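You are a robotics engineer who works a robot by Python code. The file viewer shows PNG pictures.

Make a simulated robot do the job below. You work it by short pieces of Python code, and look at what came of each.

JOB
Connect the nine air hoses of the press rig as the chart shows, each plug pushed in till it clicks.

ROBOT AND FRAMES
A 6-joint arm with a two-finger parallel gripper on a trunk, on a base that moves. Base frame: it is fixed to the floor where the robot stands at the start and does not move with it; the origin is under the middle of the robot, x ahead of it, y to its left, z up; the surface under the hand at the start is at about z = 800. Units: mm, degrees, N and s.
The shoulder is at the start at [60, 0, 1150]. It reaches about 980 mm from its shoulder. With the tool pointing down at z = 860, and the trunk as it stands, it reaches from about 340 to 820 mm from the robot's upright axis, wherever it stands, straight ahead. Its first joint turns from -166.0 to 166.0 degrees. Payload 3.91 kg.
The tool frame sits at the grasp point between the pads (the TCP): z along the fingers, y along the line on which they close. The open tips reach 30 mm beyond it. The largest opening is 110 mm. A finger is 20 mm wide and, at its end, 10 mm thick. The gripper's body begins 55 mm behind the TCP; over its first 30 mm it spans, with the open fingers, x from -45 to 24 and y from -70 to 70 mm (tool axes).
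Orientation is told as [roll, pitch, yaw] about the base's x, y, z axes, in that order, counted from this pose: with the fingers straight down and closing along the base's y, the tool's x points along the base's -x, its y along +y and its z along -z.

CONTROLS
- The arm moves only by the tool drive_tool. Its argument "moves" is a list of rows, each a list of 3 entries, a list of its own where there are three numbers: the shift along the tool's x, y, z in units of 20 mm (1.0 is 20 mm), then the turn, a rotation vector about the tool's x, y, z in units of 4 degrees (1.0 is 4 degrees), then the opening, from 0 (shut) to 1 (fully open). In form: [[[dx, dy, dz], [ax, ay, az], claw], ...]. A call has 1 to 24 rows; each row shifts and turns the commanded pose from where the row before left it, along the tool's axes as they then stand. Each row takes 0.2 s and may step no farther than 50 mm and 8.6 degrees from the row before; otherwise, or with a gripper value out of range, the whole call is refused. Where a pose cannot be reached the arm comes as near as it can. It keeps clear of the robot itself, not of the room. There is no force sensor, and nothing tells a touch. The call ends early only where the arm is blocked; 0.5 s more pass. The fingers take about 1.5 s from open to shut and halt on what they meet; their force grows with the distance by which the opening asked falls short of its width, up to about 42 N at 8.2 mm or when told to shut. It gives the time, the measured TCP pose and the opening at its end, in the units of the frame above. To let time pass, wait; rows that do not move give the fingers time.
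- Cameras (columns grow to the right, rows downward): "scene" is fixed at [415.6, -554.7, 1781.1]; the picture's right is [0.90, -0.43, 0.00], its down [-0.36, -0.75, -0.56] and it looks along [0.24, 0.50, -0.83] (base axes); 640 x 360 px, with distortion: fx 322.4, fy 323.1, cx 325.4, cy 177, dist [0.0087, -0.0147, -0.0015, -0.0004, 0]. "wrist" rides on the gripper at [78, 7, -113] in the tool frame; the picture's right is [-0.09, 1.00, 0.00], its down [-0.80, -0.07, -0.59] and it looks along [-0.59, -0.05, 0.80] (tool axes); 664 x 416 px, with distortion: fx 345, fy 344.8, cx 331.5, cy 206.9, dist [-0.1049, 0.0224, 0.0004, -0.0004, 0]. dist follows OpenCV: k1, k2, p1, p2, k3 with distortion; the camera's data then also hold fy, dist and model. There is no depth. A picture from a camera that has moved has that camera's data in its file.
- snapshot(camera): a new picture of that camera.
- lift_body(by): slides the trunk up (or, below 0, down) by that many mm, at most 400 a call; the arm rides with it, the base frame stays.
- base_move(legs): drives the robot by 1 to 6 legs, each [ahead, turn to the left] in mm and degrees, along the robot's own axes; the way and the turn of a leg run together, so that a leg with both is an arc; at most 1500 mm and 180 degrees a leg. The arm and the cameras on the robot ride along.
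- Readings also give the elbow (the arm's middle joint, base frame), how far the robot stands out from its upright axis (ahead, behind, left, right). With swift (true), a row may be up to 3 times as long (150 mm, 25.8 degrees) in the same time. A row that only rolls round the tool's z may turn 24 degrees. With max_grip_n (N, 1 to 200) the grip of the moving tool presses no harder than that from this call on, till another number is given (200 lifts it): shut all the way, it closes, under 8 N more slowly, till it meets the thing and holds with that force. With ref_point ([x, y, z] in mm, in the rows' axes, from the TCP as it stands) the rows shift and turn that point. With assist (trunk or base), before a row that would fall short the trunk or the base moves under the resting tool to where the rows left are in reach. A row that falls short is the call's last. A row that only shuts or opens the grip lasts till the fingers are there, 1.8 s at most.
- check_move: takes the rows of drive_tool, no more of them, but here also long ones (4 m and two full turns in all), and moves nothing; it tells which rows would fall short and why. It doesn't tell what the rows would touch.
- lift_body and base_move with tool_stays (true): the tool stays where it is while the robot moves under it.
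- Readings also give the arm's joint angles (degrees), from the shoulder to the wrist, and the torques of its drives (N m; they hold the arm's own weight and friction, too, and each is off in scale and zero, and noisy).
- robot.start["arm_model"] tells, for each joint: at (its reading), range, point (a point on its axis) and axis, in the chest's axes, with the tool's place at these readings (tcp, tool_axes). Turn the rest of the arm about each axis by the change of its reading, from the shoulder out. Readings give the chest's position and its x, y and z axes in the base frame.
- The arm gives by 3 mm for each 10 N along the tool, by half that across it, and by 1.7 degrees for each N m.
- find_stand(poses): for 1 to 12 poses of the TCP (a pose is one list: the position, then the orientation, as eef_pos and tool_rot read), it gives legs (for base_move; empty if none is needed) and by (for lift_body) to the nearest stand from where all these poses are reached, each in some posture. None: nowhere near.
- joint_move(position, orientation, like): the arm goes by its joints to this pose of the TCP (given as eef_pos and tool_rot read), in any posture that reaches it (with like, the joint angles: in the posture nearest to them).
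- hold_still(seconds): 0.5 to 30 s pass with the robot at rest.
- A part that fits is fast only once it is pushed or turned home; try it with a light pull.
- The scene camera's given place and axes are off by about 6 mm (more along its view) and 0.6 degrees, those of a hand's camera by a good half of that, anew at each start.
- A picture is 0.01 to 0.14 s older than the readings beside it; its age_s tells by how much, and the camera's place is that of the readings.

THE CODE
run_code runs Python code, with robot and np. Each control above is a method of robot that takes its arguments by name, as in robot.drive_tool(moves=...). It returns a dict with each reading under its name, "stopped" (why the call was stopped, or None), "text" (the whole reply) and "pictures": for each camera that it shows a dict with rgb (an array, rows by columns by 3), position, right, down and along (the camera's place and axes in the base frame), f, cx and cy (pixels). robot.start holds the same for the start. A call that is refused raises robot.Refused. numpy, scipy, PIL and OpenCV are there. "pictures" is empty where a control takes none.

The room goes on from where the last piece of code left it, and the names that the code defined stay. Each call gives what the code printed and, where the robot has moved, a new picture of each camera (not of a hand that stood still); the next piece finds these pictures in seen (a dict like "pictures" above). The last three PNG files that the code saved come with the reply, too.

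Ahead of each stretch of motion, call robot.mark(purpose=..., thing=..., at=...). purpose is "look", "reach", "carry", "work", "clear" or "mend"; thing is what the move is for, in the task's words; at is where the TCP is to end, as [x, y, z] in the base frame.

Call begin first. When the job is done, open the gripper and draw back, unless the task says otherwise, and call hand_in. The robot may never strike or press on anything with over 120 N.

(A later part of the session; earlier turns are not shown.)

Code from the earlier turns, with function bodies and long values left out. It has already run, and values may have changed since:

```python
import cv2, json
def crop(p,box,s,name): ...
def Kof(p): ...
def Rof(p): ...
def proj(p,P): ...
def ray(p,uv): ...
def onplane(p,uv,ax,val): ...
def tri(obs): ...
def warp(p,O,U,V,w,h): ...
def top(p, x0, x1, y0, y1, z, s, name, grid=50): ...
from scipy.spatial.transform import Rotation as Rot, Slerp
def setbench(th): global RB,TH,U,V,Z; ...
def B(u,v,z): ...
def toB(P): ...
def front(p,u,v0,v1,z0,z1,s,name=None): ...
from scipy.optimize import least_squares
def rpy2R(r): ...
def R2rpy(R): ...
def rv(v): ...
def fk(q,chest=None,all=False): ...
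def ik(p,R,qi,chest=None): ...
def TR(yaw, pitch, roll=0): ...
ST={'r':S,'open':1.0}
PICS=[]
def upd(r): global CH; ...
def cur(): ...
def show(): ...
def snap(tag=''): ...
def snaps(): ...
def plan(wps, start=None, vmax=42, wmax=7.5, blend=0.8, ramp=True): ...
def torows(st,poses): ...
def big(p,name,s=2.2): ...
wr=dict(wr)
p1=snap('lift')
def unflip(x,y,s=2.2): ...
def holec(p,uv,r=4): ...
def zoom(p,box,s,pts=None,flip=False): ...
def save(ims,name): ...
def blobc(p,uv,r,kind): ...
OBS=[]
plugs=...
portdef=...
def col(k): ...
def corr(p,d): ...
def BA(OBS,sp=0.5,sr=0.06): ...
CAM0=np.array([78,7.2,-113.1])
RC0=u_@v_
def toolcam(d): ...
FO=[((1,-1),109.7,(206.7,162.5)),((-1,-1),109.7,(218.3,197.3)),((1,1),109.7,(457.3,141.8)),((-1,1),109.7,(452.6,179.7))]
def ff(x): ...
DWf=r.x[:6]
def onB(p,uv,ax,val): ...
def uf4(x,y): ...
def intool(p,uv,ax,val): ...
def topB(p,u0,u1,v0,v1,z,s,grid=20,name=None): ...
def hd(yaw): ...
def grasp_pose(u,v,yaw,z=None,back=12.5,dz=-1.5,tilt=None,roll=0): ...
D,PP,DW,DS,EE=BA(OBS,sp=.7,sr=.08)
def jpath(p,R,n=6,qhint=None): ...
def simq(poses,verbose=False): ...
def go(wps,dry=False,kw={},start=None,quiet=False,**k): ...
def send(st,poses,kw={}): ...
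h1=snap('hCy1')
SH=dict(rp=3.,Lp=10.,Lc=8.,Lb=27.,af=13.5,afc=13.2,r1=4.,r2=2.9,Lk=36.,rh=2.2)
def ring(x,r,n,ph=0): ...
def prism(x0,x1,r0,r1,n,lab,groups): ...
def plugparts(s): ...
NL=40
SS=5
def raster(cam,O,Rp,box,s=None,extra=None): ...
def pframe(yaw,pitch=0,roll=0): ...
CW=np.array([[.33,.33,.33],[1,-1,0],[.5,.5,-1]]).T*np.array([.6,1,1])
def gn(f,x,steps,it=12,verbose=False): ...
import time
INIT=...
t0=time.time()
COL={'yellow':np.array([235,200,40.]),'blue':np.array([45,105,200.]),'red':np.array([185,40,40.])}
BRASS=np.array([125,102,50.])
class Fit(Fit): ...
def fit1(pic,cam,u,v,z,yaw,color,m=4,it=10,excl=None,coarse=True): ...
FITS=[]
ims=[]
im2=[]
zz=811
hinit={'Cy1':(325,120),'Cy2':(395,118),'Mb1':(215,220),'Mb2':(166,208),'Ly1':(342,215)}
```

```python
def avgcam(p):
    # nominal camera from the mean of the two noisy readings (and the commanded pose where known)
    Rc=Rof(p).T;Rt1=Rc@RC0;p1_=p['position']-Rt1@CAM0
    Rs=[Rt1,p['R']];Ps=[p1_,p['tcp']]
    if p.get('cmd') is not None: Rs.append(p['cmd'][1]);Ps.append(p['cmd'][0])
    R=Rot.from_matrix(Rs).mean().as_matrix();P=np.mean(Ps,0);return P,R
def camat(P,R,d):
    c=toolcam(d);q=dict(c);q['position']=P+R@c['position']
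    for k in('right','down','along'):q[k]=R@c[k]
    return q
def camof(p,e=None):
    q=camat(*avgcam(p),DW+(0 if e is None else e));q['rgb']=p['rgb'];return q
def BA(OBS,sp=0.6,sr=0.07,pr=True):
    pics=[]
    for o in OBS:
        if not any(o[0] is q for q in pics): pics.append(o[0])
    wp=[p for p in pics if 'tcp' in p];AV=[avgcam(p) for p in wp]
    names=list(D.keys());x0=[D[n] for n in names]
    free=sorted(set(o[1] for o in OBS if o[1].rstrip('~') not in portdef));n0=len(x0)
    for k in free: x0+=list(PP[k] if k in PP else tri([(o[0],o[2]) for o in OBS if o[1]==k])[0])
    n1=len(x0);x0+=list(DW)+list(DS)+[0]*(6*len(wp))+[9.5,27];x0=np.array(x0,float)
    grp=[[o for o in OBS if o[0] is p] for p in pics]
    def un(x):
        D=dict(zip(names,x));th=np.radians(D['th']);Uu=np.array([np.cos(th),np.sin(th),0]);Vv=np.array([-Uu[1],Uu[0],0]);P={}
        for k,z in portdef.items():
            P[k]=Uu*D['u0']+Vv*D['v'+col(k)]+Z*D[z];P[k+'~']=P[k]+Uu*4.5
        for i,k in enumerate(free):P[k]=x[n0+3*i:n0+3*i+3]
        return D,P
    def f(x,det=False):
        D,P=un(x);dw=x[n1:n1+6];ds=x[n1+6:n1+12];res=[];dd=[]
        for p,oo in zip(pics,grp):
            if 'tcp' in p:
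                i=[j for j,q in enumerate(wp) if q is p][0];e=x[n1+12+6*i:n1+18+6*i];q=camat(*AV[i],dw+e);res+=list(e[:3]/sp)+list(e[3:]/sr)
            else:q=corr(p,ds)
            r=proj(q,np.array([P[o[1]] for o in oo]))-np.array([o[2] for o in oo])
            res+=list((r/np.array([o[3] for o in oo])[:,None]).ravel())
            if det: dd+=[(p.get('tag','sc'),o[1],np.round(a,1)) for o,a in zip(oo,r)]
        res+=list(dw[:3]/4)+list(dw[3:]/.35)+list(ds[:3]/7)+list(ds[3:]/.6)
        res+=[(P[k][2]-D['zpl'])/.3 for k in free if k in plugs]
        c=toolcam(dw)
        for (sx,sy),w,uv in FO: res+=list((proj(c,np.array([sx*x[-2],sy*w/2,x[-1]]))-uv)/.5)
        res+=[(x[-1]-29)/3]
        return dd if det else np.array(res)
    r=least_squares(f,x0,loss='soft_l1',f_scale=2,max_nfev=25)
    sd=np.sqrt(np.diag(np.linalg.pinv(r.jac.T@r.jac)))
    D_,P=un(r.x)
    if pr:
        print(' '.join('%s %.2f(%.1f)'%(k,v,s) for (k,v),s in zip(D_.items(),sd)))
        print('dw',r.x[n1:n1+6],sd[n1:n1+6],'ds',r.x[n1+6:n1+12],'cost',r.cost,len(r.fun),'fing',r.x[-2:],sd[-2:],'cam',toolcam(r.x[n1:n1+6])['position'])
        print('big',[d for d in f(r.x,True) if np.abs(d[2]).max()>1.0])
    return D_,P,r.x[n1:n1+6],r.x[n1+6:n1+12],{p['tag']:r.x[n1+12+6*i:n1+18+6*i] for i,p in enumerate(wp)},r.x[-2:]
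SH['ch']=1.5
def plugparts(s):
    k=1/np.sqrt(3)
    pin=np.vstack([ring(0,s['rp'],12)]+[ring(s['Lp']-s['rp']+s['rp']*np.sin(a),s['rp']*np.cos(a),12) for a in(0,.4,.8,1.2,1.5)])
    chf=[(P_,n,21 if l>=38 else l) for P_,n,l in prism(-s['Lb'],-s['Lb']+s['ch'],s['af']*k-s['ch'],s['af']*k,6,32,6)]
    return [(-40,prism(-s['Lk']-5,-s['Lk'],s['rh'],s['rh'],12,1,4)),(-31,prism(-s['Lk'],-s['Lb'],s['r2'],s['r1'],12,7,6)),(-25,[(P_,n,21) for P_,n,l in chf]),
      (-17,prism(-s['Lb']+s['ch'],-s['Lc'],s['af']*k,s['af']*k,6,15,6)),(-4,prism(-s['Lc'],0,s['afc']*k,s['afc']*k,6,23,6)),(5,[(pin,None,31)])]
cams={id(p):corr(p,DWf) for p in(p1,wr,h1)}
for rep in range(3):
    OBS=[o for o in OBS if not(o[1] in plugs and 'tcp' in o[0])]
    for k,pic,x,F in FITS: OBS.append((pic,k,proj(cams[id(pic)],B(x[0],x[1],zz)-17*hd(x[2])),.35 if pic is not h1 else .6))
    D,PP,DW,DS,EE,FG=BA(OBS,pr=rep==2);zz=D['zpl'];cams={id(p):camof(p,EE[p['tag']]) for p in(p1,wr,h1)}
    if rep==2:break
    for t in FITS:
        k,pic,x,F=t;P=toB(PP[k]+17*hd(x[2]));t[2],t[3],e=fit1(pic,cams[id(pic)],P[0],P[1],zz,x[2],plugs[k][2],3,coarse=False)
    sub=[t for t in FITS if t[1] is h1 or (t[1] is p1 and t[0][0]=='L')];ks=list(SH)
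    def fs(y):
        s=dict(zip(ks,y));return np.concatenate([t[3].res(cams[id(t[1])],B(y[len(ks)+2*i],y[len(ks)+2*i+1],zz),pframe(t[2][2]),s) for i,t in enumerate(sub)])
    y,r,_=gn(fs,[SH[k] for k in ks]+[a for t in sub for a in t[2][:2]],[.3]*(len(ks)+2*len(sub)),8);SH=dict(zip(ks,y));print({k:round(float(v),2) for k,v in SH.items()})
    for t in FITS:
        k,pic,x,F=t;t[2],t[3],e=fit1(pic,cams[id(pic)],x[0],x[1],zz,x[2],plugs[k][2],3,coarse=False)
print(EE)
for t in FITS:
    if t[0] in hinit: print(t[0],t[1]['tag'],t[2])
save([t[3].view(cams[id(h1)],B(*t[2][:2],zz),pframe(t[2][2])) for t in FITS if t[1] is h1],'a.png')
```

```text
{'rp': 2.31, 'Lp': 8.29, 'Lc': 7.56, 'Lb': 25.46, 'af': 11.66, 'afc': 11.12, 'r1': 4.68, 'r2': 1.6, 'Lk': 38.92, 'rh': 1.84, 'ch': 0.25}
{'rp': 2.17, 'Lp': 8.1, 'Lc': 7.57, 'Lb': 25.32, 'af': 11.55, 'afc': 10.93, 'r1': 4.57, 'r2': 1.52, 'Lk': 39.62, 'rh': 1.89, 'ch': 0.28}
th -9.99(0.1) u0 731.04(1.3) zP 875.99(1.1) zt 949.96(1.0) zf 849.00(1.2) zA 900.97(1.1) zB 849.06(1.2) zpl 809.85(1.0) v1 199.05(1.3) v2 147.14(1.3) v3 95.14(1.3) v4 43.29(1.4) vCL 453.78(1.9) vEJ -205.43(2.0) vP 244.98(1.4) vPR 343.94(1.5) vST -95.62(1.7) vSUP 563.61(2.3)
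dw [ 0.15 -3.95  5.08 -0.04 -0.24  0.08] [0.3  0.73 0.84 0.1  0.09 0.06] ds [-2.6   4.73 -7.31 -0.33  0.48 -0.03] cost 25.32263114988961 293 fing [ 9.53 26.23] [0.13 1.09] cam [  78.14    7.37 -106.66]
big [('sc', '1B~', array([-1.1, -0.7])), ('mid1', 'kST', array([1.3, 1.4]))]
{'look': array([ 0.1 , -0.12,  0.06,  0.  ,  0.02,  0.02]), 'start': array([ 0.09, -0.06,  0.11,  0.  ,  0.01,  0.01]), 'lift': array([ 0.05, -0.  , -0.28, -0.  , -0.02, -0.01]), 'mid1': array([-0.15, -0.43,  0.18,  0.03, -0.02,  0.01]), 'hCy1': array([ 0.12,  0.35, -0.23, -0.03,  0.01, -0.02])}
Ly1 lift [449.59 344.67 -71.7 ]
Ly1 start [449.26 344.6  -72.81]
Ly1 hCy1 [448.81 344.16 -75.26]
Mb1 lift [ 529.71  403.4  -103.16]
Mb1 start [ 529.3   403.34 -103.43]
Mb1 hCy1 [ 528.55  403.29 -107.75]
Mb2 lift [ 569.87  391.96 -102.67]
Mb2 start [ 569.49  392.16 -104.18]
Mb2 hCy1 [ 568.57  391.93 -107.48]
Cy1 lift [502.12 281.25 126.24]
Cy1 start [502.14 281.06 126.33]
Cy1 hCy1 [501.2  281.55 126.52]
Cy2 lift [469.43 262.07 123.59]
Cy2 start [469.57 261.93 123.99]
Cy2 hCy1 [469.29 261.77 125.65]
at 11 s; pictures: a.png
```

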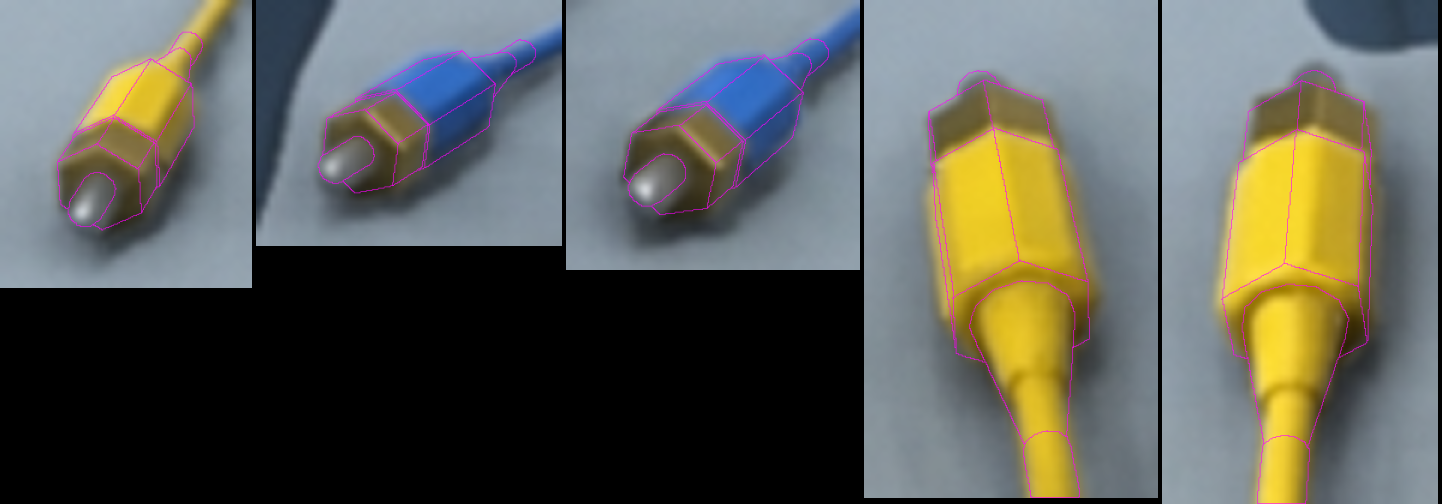

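```python
SH=dict(rp=2.7,Lp=9.,Lc=7.6,Lb=26.,Rb=7.,Rc=6.6,r1=4.,r2=2.8,Lk=34.,rh=2.1)
def plugparts(s):
    pin=np.vstack([ring(0,s['rp'],12)]+[ring(s['Lp']-s['rp']+s['rp']*np.sin(a),s['rp']*np.cos(a),12) for a in(0,.4,.8,1.2,1.5)])
    return [(-40,prism(-s['Lk']-5,-s['Lk'],s['rh'],s['rh'],12,1,4)),(-31,prism(-s['Lk'],-s['Lb'],s['r2'],s['r1'],12,7,4)),
      (-17,prism(-s['Lb'],-s['Lc'],s['Rb'],s['Rb'],8,13,8)),(-4,prism(-s['Lc'],0,s['Rc'],s['Rc'],6,23,6)),(5,[(pin,None,31)])]
for rep in range(2):
    for t in FITS:
        k,pic,x,F=t;t[2],t[3],e=fit1(pic,cams[id(pic)],x[0],x[1],zz,x[2],plugs[k][2],3,coarse=False)
    sub=[t for t in FITS if t[1] is h1 or (t[1] is p1 and t[0][0]=='L')];ks=['rp','Lp','Lc','Lb','Rb','Rc']
    def fs(y):
        s={**SH,**dict(zip(ks,y))};return np.concatenate([t[3].res(cams[id(t[1])],B(y[len(ks)+2*i],y[len(ks)+2*i+1],zz),pframe(t[2][2]),s) for i,t in enumerate(sub)])
    y,r,_=gn(fs,[SH[k] for k in ks]+[a for t in sub for a in t[2][:2]],[.3]*(len(ks)+2*len(sub)),8);SH.update(zip(ks,y));print({k:round(float(v),2) for k,v in SH.items()})
    for t in FITS:
        k,pic,x,F=t;t[2],t[3],e=fit1(pic,cams[id(pic)],x[0],x[1],zz,x[2],plugs[k][2],3,coarse=False)
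    OBS=[o for o in OBS if not(o[1] in plugs and 'tcp' in o[0])]
    for k,pic,x,F in FITS: OBS.append((pic,k,proj(cams[id(pic)],B(x[0],x[1],zz)-17*hd(x[2])),.35 if pic is not h1 else .6))
    D,PP,DW,DS,EE,FG=BA(OBS,pr=rep==1);zz=D['zpl'];cams={id(p):camof(p,EE[p['tag']]) for p in(p1,wr,h1)}
for t in FITS:
    k,pic,x,F=t;t[2],t[3],e=fit1(pic,cams[id(pic)],x[0],x[1],zz,x[2],plugs[k][2],3,coarse=False)
    if t[0] in hinit: print(t[0],t[1]['tag'],t[2],round(e,1))
save([t[3].view(cams[id(h1)],B(*t[2][:2],zz),pframe(t[2][2])) for t in FITS if t[1] is h1],'a.png')
print(toB(avgcam(h1)[0]),toB(ST['cmd'][0]))
```

```text
{'rp': 2.39, 'Lp': 8.88, 'Lc': 6.82, 'Lb': 24.14, 'Rb': 6.55, 'Rc': 6.6, 'r1': 4.0, 'r2': 2.8, 'Lk': 34.0, 'rh': 2.1}
{'rp': 2.36, 'Lp': 9.18, 'Lc': 6.52, 'Lb': 23.65, 'Rb': 6.53, 'Rc': 6.67, 'r1': 4.0, 'r2': 2.8, 'Lk': 34.0, 'rh': 2.1}
th -10.01(0.1) u0 730.91(1.3) zP 876.10(1.1) zt 950.05(1.0) zf 849.12(1.2) zA 901.08(1.1) zB 849.18(1.2) zpl 809.83(1.0) v1 199.26(1.3) v2 147.36(1.3) v3 95.37(1.3) v4 43.54(1.4) vCL 453.96(1.9) vEJ -205.08(1.9) vP 245.18(1.4) vPR 344.13(1.5) vST -95.32(1.6) vSUP 563.80(2.3)
dw [ 0.17 -3.98  5.09 -0.05 -0.25  0.08] [0.3  0.73 0.84 0.1  0.09 0.06] ds [-1.92  5.64 -6.22 -0.28  0.44 -0.  ] cost 23.237556068818208 293 fing [ 9.53 26.25] [0.13 1.09] cam [  78.15    7.39 -106.64]
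big [('sc', '1B~', array([-1.1, -0.7])), ('mid1', 'kST', array([1.2, 1.4]))]
Ly1 lift [449.19 345.64 -71.91] 6.1
Ly1 start [448.9  345.92 -72.93] 5.7
Ly1 hCy1 [448.82 345.08 -74.54] 6.5
Mb1 lift [ 529.72  404.29 -103.82] 5.2
Mb1 start [ 529.75  404.23 -103.34] 4.6
Mb1 hCy1 [ 529.1   403.8  -107.25] 5.5
Mb2 lift [ 569.88  392.86 -103.32] 5.0
Mb2 start [ 569.57  392.86 -104.62] 4.4
Mb2 hCy1 [ 568.95  392.55 -107.04] 5.9
Cy1 lift [502.9  280.32 126.22] 6.9
Cy1 start [502.92 279.92 126.73] 6.3
Cy1 hCy1 [502.08 280.98 126.06] 7.0
Cy2 lift [470.28 261.05 123.57] 6.8
Cy2 start [470.17 261.02 124.25] 6.3
Cy2 hCy1 [469.98 260.69 125.72] 9.1
[521.71 248.26 876.4 ] [523.5  247.25 876.85]
at 11 s; pictures: a.png
```

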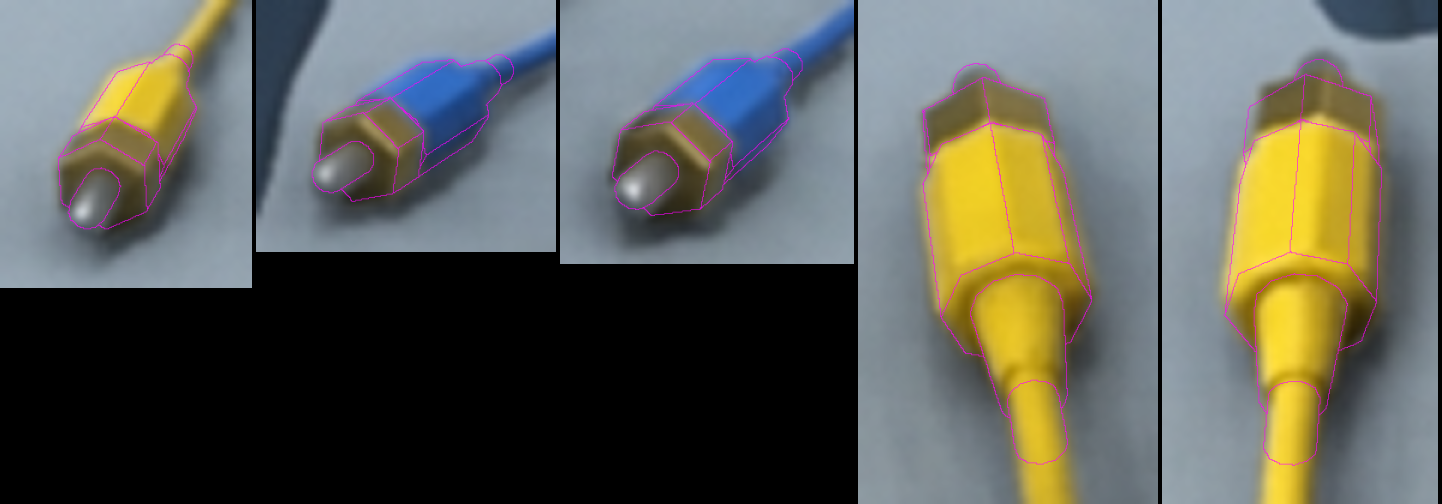

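```python
ZAX=809.8;ZTIP=26.5
def toolof(cam):
    c=toolcam(DW);R=Rof(cam).T@Rof(c);return cam['position']-R@c['position'],R
def snap(tag=''):
    r=robot.snapshot(camera='wrist');p=dict(r['pictures']['wrist'])
    p['tcp'],p['R']=cur();p['tag']=tag;p['w']=ST['r']['gripper_width'];p['cmd']=ST.get('cmd');PICS.append(p);return p
Pe,Re=toolof(cams[id(h1)])
ST['cmd']=(Pe,ST['cmd'][1])
G,RG_=grasp_pose(502.2,280.8,126,back=12,dz=-1.2)
go([(G,RG_,None,18)])
g1=snap('gCy1');c=camof(g1)
x,F,e=fit1(g1,c,502.2,280.8,ZAX,126,'yellow',3);print(x,e,toB(avgcam(g1)[0]),toB(G))
save([F.view(c,B(x[0],x[1],ZAX),pframe(x[2]),8),np.ascontiguousarray(zoom(g1,(270,110,400,230),7))],'a.png')
```

```text
n 5 maxerr 0.0 min [  -9.71   34.7   102.3    29.7    50.06 -129.69] max [  -8.     39.01  103.05   31.95   54.6  -126.7 ] step 1.5
err [-0.57 -3.12  0.18] [-0.13, 0.04, -0.16]
t 12.5 stop None B [515.27 258.91 832.8 ] rot [0.1, -24.9, 115.8] w 33.4 q [-9.5, 39.1, 0.0, 103.1, 31.9, 50.0, -129.6] tq [0.68, -16.38, 0.04, -8.35, 0.57, 0.19, 0.06]
[502.97 280.   126.4 ] 6.888097692330639 [515.98 260.41 832.11] [515.84 262.03 832.62]
at 12 s; pictures: scene, wrist, a.png
```

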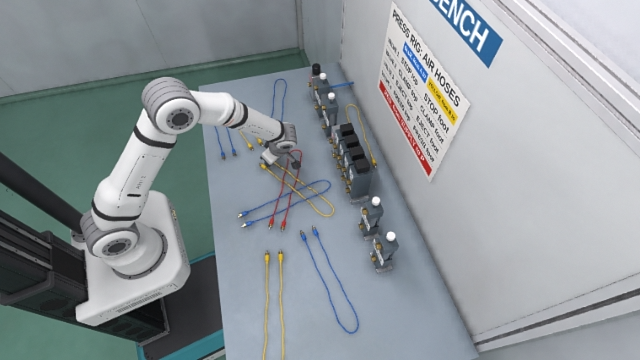

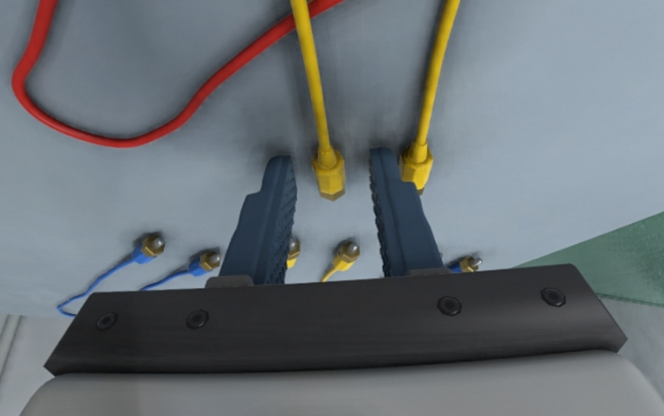

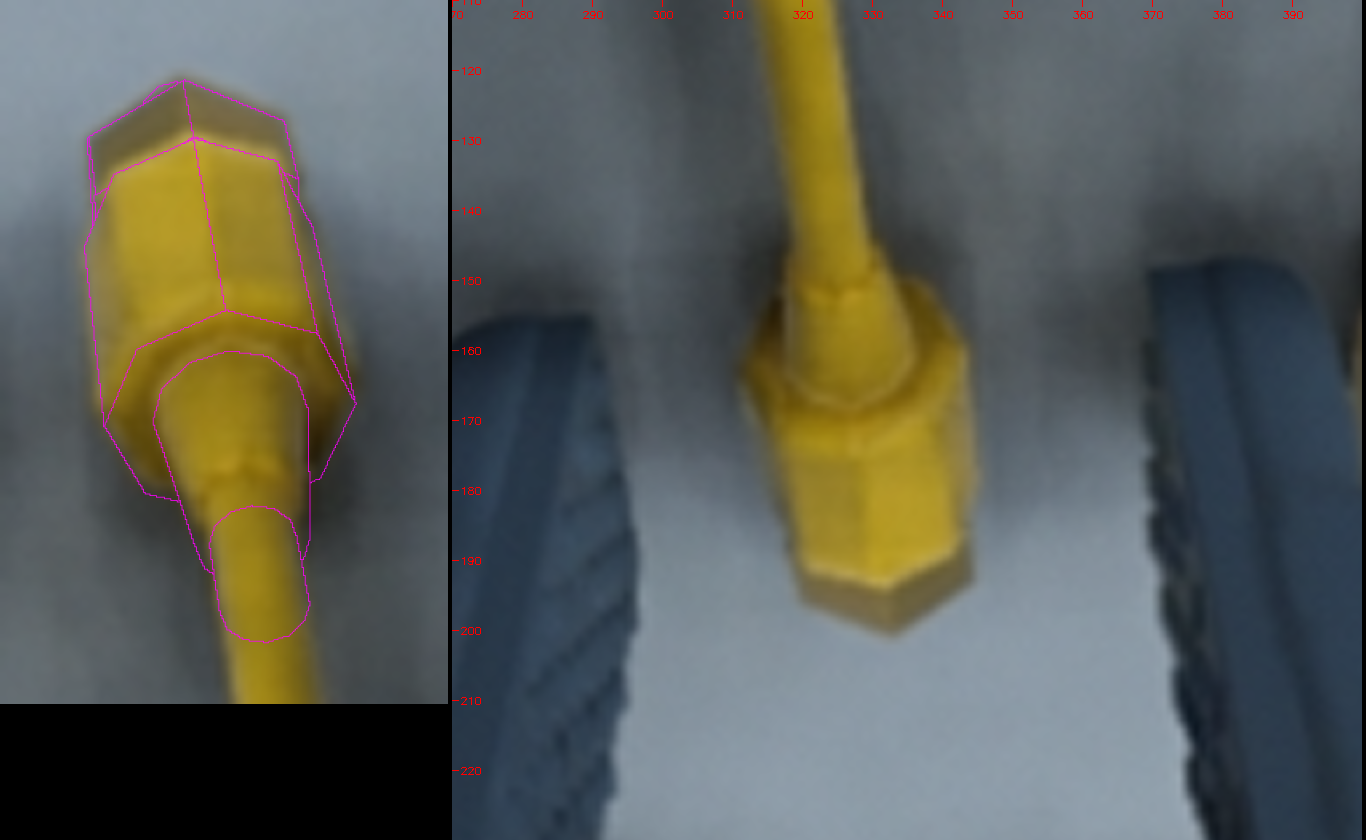

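```python
def grip(o,**kw):
    r=upd(robot.drive_tool(moves=[[[0,0,0],[0,0,0],o]],**kw));ST['open']=o;show();return r
robot.mark(purpose='work',thing='grip the first plug of the centre yellow hose',at=G.tolist())
grip(0)
g2=snap('cCy1')
def inhand0(back=12,dz=-1.2,tilt=25):
    P,R=grasp_pose(0,0,0,z=0,back=back,dz=dz,tilt=tilt);return R.T@(-P),R.T@pframe(0)
O0,Rp0=inhand0();print(O0)
tc=toolcam(DW)
F=Fit(g2,tc,O0,Rp0,3);save([F.view(tc,O0,Rp0,8),zoom(g2,(280,120,380,220),8)],'a.png')
```

```text
t 13.2 stop None B [515.45 259.04 832.5 ] rot [0.1, -24.8, 115.9] w 12.8 q [-9.5, 39.1, 0.0, 103.0, 31.8, 50.1, -129.7] tq [0.92, -16.31, 0.01, -8.51, 0.51, 0.32, 0.03]
[-11.38  -0.    30.48]
at 13 s; pictures: scene, wrist, a.png
```

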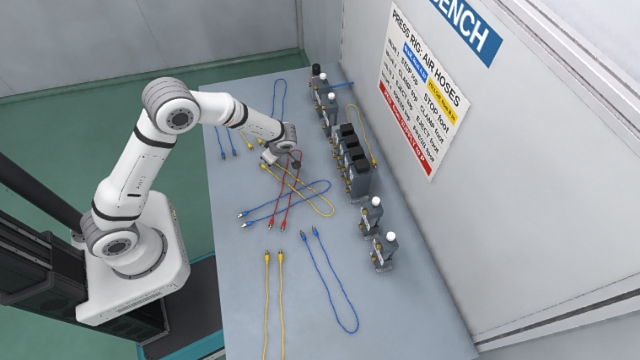

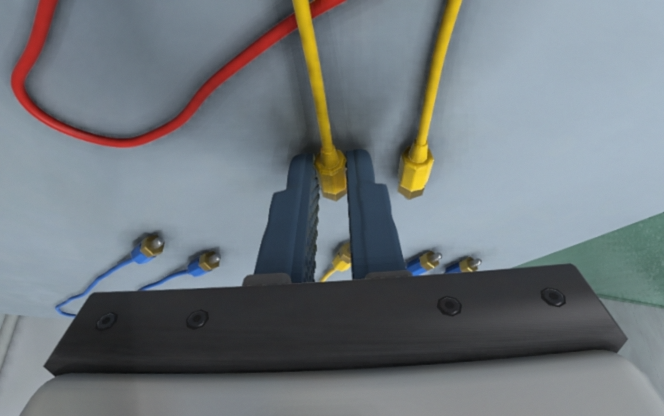

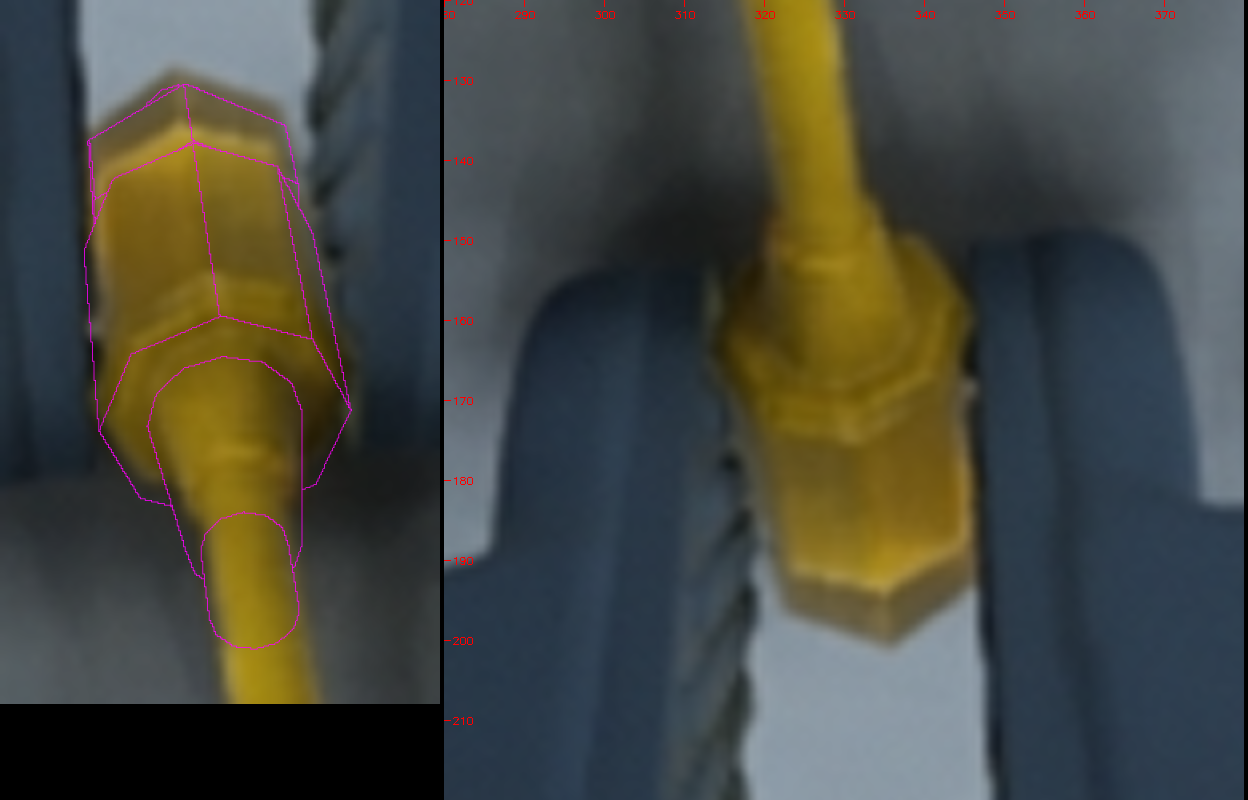

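```python
def portB(k): return toB(PP[k])
def tool_for(Oplug,Rplug,hand):
    O,Rp=hand;R=Rplug@Rp.T;return Oplug-R@O,R
HAND=(O0+Rp0@np.array([.8,0,.5]),Rp0)
def at(u,v,z,yaw=0,pitch=0): return tool_for(B(u,v,z),pframe(yaw,pitch),HAND)
pb=portB('2B');print(pb)
pre=at(pb[0]-24,pb[1],pb[2])
w=[(G+[0,0,45],RG_,None,25),(*at(560,250,905,75),None),(*at(640,165,885,10),None),(*at(675,pb[1],pb[2]+3),None),(*pre,None,20)]
robot.mark(purpose='carry',thing='yellow hose plug to valve 2 port B',at=pre[0].tolist())
go(w)
a1=snap('pre2B');big(a1,'a.png')
c=camof(a1);save([zoom(a1,(270,120,400,250),7,proj(c,PP['2B']))],'b.png')
s=corr(snaps(),DS);topB(s,250,940,-500,750,806,1.15,50,'c.png');
```

```text
[730.93 147.26 849.18]
n 23 maxerr 0.0 min [  -9.71   24.14   99.32  -18.76   17.24 -129.7 ] max [ -4.31  39.1  112.98  36.93  53.27  30.99] step 16.7
Traceback (most recent call last):
  File "code21", line 11, in <module>
    go(w)
    ~~^^^
  File "code13", line 15, in go
    if e>2 or ms>15: raise Exception('unreachable or too fast')
                     ^^^^^^^^^^^^^^^^^^^^^^^^^^^^^^^^^^^^^^^^^^
Exception: unreachable or too fast
at 13 s; pictures: none, as the robot has not moved
```

```python
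def densify(wps,start,vmax=42,wmax=7.5,qmax=11):
    p0,Ra=start;o0=ST['open'];q=np.array(ST['r']['joint angles']);out=[]
    for w in wps:
        p,R,o=w[:3];vm=w[3] if len(w)>3 else vmax;p=np.array(p,float);o=o0 if o is None else o
        dp=np.linalg.norm(p-p0);dr=np.degrees(Rot.from_matrix(Ra.T@R).magnitude());d=max(dp/vm,dr/wmax,1e-3);n=max(1,int(np.ceil(d)))
        sl=Slerp([0,1],Rot.from_matrix([Ra,R]))
        for s in np.linspace(0,1,n+1)[1:]:
            pp=p0+(p-p0)*s;RR=sl(s).as_matrix();q2,e=ik(pp,RR,q);dur=max(d/n,np.abs(q2-q).max()/qmax if out else 0);q=q2
            out.append((pp,RR,o0+(o-o0)*s,max(dp/n,1e-6)/dur))
        p0,Ra,o0=p,R,o
    return out
def go(wps,dry=False,kw={},start=None,**k):
    if start is None: start=ST.get('cmd')
    if start is None: start=cur()
    st,poses=plan(densify(wps,start),start=start,**k)
    if dry: simq(poses,dry==2);return poses
    e,ms=simq(poses)
    if e>2 or ms>16: raise Exception('unreachable or too fast')
    return send(st,poses,kw)
robot.mark(purpose='carry',thing='yellow hose plug to valve 2 port B',at=pre[0].tolist())
go(w)
a1=snap('pre2B');big(a1,'a.png')
c=camof(a1);save([zoom(a1,(270,120,400,250),7,proj(c,PP['2B']))],'b.png')
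s=corr(snaps(),DS);topB(s,250,940,-500,750,806,1.15,50,'c.png');
```

```text
n 25 maxerr 0.0 min [  -9.71   24.14   99.32  -18.82   17.29 -129.7 ] max [ -4.31  39.1  112.98  36.94  53.28  31.09] step 11.2
err [ 2.05 -0.28 -1.79] [-0.16, 0.13, 0.12]
t 19.1 stop None B [684.98 146.98 869.7 ] rot [-0.2, -24.9, -9.8] w 12.8 q [-4.2, 37.2, 0.0, 98.8, -17.0, 20.6, 28.8] tq [0.92, -17.13, 0.08, -9.66, 0.01, -0.65, 0.08]
at 19 s; pictures: scene, wrist, a.png, b.png, c.png
```

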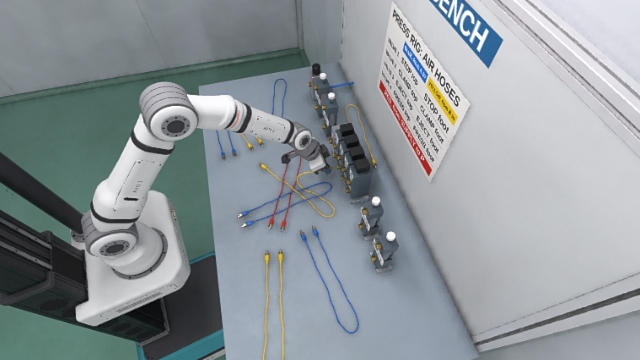

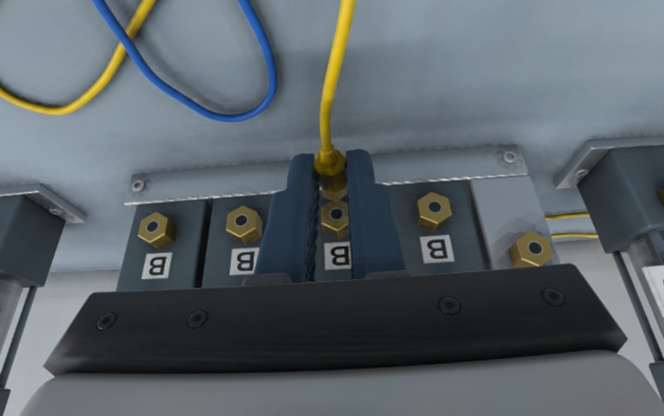

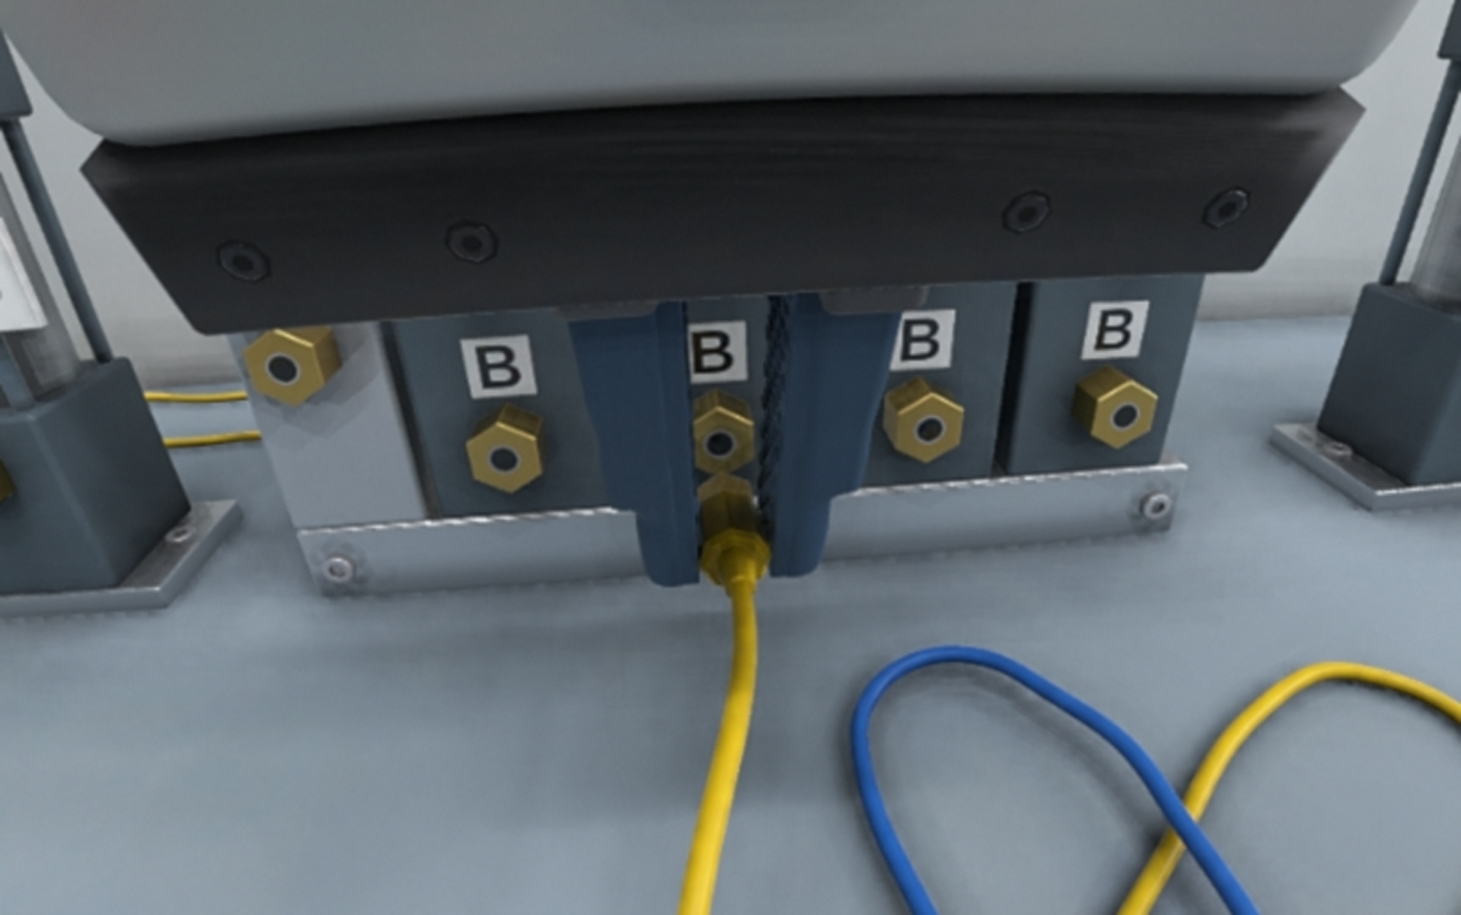

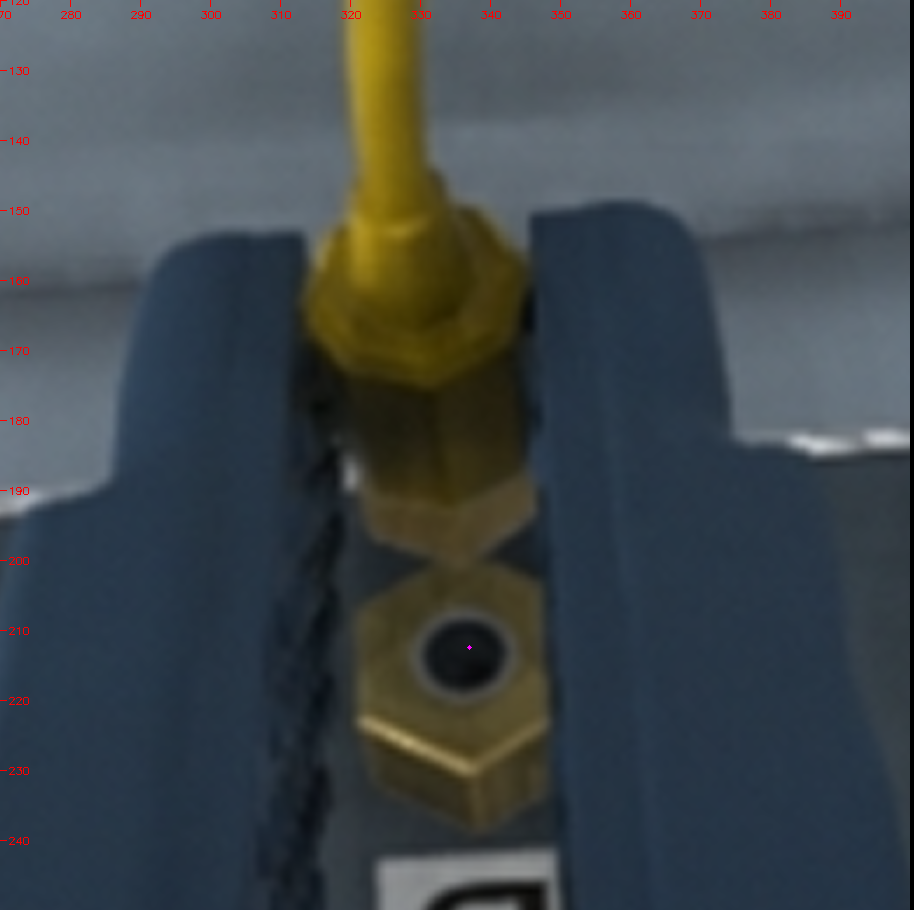

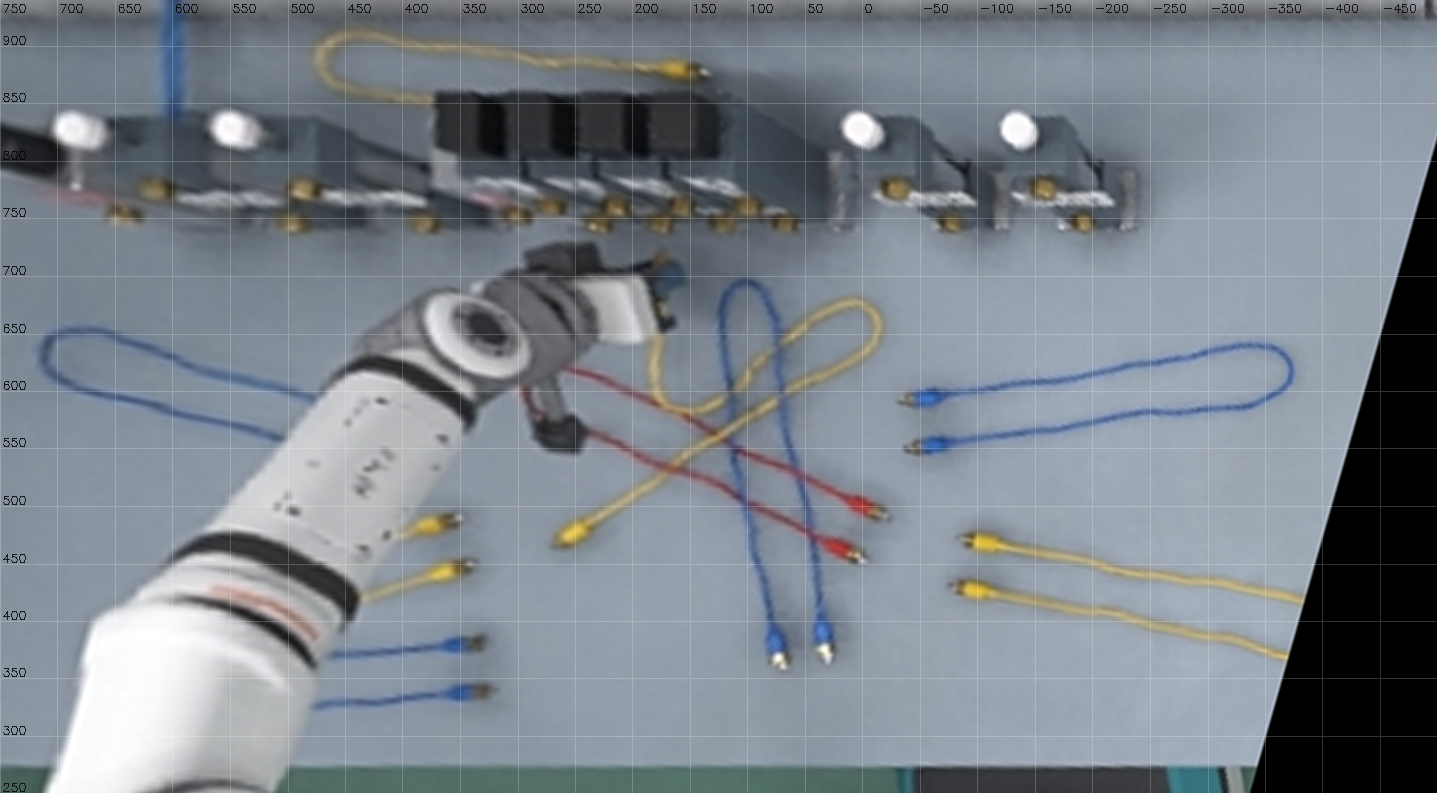

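```python
def holefit(p,cam,P,r0=3.05):
    # centre of the dark bore, from its outline in a head-on rectified patch
    s=10;n=70;P=np.array(P,float);q=dict(cam);q['rgb']=p['rgb'];ok=0
    for it in range(4):
        im=warp(q,P+V*n/s+Z*n/s,-V/s,-Z/s,2*n+1,2*n+1).astype(float).sum(-1)
        yy,xx=np.mgrid[-n:n+1,-n:n+1]/s;rr=np.hypot(xx,yy)
        if it==0:
            k=np.where(np.hypot(*np.mgrid[-45:46,-45:46])<28,-1.,0);k2=(np.hypot(*np.mgrid[-45:46,-45:46])>33)&(np.hypot(*np.mgrid[-45:46,-45:46])<45)
            k=k/(-k.sum())+k2/k2.sum();sc_=cv2.filter2D(im,-1,k);sc_[rr>3.2]=-1e9;i=np.unravel_index(sc_.argmax(),sc_.shape);P=P-V*xx[i]-Z*yy[i];continue
        lo=np.median(im[rr<2]);hi=np.median(im[(rr>3.6)&(rr<4.8)]);w=np.clip((lo+.75*(hi-lo)-im)/(.5*(hi-lo)+1e-6),0,1)*(rr<4.0)
        if w.sum()<1: return None
        P=P-V*(w*xx).sum()/w.sum()-Z*(w*yy).sum()/w.sum()
    area=w.sum()/s/s;circ=((w>.5)^(rr<np.sqrt(area/np.pi))).sum()/s/s
    return proj(cam,P),np.sqrt(area/np.pi),circ,hi-lo
def portobs(p,keys=None,cam=None,verbose=True):
    cam=cam or camof(p);out={}
    for k in (keys or portdef):
        uv=proj(cam,PP[k])
        if not(10<uv[0]<654 and 10<uv[1]<285-0.055*(uv[0]-100)): continue
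        h=holefit(p,cam,PP[k])
        if h is None: continue
        good=2.6<h[1]<3.5 and h[2]<3.5 and h[3]>25
        if verbose: print(k,h[0],h[0]-uv,np.round(h[1:],2),good)
        if good: out[k]=h[0]
    return out
for k,uv in portobs(a1).items(): OBS.append((a1,k,uv,.15))
# refine the plug's rear shape on the clean close view
SH['ch']=1.2;SH['Lk']=31.
def plugparts(s):
    pin=np.vstack([ring(0,s['rp'],12)]+[ring(s['Lp']-s['rp']+s['rp']*np.sin(a),s['rp']*np.cos(a),12) for a in(0,.4,.8,1.2,1.5)])
    chf=[(P_,n,5 if l<8 else 21) for P_,n,l in prism(-s['Lb'],-s['Lb']+s['ch'],s['Rb']-s['ch']*.7,s['Rb'],8,0,8)]
    return [(-40,prism(-s['Lk']-5,-s['Lk'],s['rh'],s['rh'],12,1,2)),(-31,prism(-s['Lk'],-s['Lb'],s['r2'],s['r1'],12,7,4)),(-25,chf),
      (-17,prism(-s['Lb']+s['ch'],-s['Lc'],s['Rb'],s['Rb'],8,13,8)),(-4,prism(-s['Lc'],0,s['Rc'],s['Rc'],6,23,6)),(5,[(pin,None,31)])]
cams[id(g1)]=camof(g1);x,F,e=fit1(g1,cams[id(g1)],503,280,zz,126,'yellow',3,coarse=False);FITS.append(['Cy1',g1,x,F])
sub=[t for t in FITS if (t[1] is h1 and t[0]!='Cy2') or t[1] is g1 or (t[1] is p1 and t[0][0]=='L')];ks=['rp','Lp','Lc','Lb','Rb','Rc','ch','r1','r2','Lk','rh']
def fs(y):
    s={**SH,**dict(zip(ks,y))};return np.concatenate([t[3].res(cams[id(t[1])],B(y[len(ks)+2*i],y[len(ks)+2*i+1],zz),pframe(t[2][2]),s) for i,t in enumerate(sub)])
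y,r,_=gn(fs,[SH[k] for k in ks]+[a for t in sub for a in t[2][:2]],[.3]*(len(ks)+2*len(sub)),10);SH.update(zip(ks,y));print({k:round(float(v),2) for k,v in SH.items()})
for t in FITS:
    k,pic,x,F=t;t[2],t[3],e=fit1(pic,cams[id(pic)],x[0],x[1],zz,x[2],plugs[k][2],3,coarse=False)
OBS=[o for o in OBS if not(o[1] in plugs and 'tcp' in o[0])]
for k,pic,x,F in FITS: OBS.append((pic,k,proj(cams[id(pic)],B(x[0],x[1],zz)-17*hd(x[2])),.35 if pic is not h1 else .5))
for k,uv in{'Mb1':(203,265),'Mb2':(144,253),'Ly1':(342,258)}.items():
    yaw=[t[2][2] for t in FITS if t[0]==k and t[1] is h1][0];P=toB(PP[k]+17*hd(yaw))
    x,F,e=fit1(g1,cams[id(g1)],P[0],P[1],zz,yaw,plugs[k][2],3);print(k,x,P,e);OBS.append((g1,k,proj(cams[id(g1)],B(x[0],x[1],zz)-17*hd(x[2])),.5))
D,PP,DW,DS,EE,FG=BA(OBS,sp=.7);print(EE);zz=D['zpl'];tc=toolcam(DW)
for p in(g1,a1):print(toB(toolof(camof(p,EE[p['tag']]))[0]),toB(p['cmd'][0]))
def fingerexcl(w=13.):
    M=np.zeros((416,664),np.uint8)
    for sy in(-1,1):
        Pn=np.array([[x,sy*y,z] for x in(-9.6,9.6) for y in(w/2-.1,w/2+12) for z in(-40,FG[1]+.2)]);cv2.fillConvexPoly(M,cv2.convexHull(np.round(proj(tc,Pn)).astype(np.int32)),1)
    return M>0
def handpose(x): return O0+Rp0@x[:3],Rp0@rv([0,0,x[3]])@rv([0,-x[4],0])@rv([x[5],0,0])
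def fithand(pic,color,x0=None,sig=(1.5,.3,.7,1,2,15),mu=None,wt=25):
    x=np.zeros(6) if x0 is None else np.array(x0,float);mu=np.zeros(6) if mu is None else np.array(mu,float)
    for bl in(1.6,.8):
        F=Fit(pic,tc,*handpose(x),3,bl,fingerexcl());F.color=color
        if bl>1:F.I=cv2.GaussianBlur(F.I,(0,0),1.4)
        x,r,Hh=gn(lambda x:np.r_[F.res(tc,*handpose(x)),(x-mu)/sig*wt],x,[.3,.15,.2,.8,.8,3],12)
    return x,F,np.sqrt(np.mean(r**2))
ims=[]
for p in(g2,a1):
    x,F,e=fithand(p,'yellow',[.8,0,.5,0,0,0]);print(x,e);ims.append(F.view(tc,*handpose(x),9))
t=FITS[-1];cg=camof(g1,EE['gCy1']);x,F,e=fit1(g1,cg,503,280,zz,126,'yellow',3,coarse=False);ims.append(F.view(cg,B(x[0],x[1],zz),pframe(x[2]),9))
Pg,Rg=toolof(cg);print('from table',Rp0.T@(Rg.T@(B(x[0],x[1],zz)-Pg)-O0))
save(ims,'a.png')
```

```text
P [534.95 247.75] [0.47 1.48] [  3.     0.81 184.  ] True
1B [434.43 206.53] [-0.09  1.02] [  3.04   0.5  172.  ] True
2B [336.33 213.56] [-0.61  1.16] [  2.96   0.63 131.  ] True
3B [240.88 220.12] [-0.97  1.09] [  2.99   0.94 187.  ] True
4B [152.03 226.22] [-1.67  1.1 ] [  3.02   0.68 198.  ] True
{'rp': 2.33, 'Lp': 8.08, 'Lc': 7.42, 'Lb': 24.72, 'Rb': 6.59, 'Rc': 6.37, 'r1': 3.63, 'r2': 1.51, 'Lk': 38.89, 'rh': 1.84, 'ch': 1.1}
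Mb1 [ 528.7   401.99 -108.96] [528.75 404.57 809.75] 5.777619825384393
Mb2 [ 568.7   391.18 -108.21] [568.81 393.11 809.79] 5.463141896546082
Ly1 [449.11 343.73 -76.49] [448.34 345.43 809.77] 6.0052986130525055
th -10.01(0.1) u0 730.23(0.9) zP 876.73(1.0) zt 950.47(1.0) zf 849.77(1.0) zA 901.61(1.0) zB 849.83(1.0) zpl 809.97(0.9) v1 199.12(1.3) v2 147.34(1.2) v3 95.52(1.2) v4 43.66(1.3) vCL 453.28(1.7) vEJ -204.46(1.7) vP 244.93(1.3) vPR 343.71(1.4) vST -94.87(1.5) vSUP 562.86(2.0)
dw [ 0.21 -4.18  5.2  -0.09 -0.26  0.08] [0.26 0.65 0.79 0.08 0.08 0.05] ds [-3.78  5.2  -5.2  -0.3   0.51 -0.04] cost 28.112795312292963 323 fing [ 9.53 26.39] [0.13 1.05] cam [  78.24    7.44 -106.43]
big [('sc', '1B~', array([-1.2, -0.7])), ('mid1', 'kST', array([1.2, 1.4]))]
{'look': array([ 0.14, -0.09,  0.04,  0.  ,  0.02,  0.03]), 'start': array([ 0.1 , -0.23,  0.19,  0.02,  0.  ,  0.02]), 'lift': array([ 0.1 , -0.07, -0.27,  0.  , -0.02, -0.01]), 'mid1': array([-0.15, -0.36,  0.14,  0.03, -0.02, -0.  ]), 'pre2B': array([ 0.19, -0.22,  0.39,  0.01,  0.02,  0.  ]), 'hCy1': array([ 0.06,  0.3 , -0.37, -0.03,  0.02, -0.03]), 'gCy1': array([ 0.23,  0.38, -0.28, -0.02, -0.01, -0.  ])}
[515.84 260.27 832.62] [515.84 262.03 832.62]
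[684.17 147.7  870.29] [682.93 147.26 871.49]
[ 2.29  0.21  0.01  0.55 -0.14  2.95] 6.025248334501542
[ 1.05 -0.23  0.57  0.08 -0.63 -1.89] 6.03557152841559
from table [ 1.88 -1.09  0.19]
at 19 s; pictures: a.png
```

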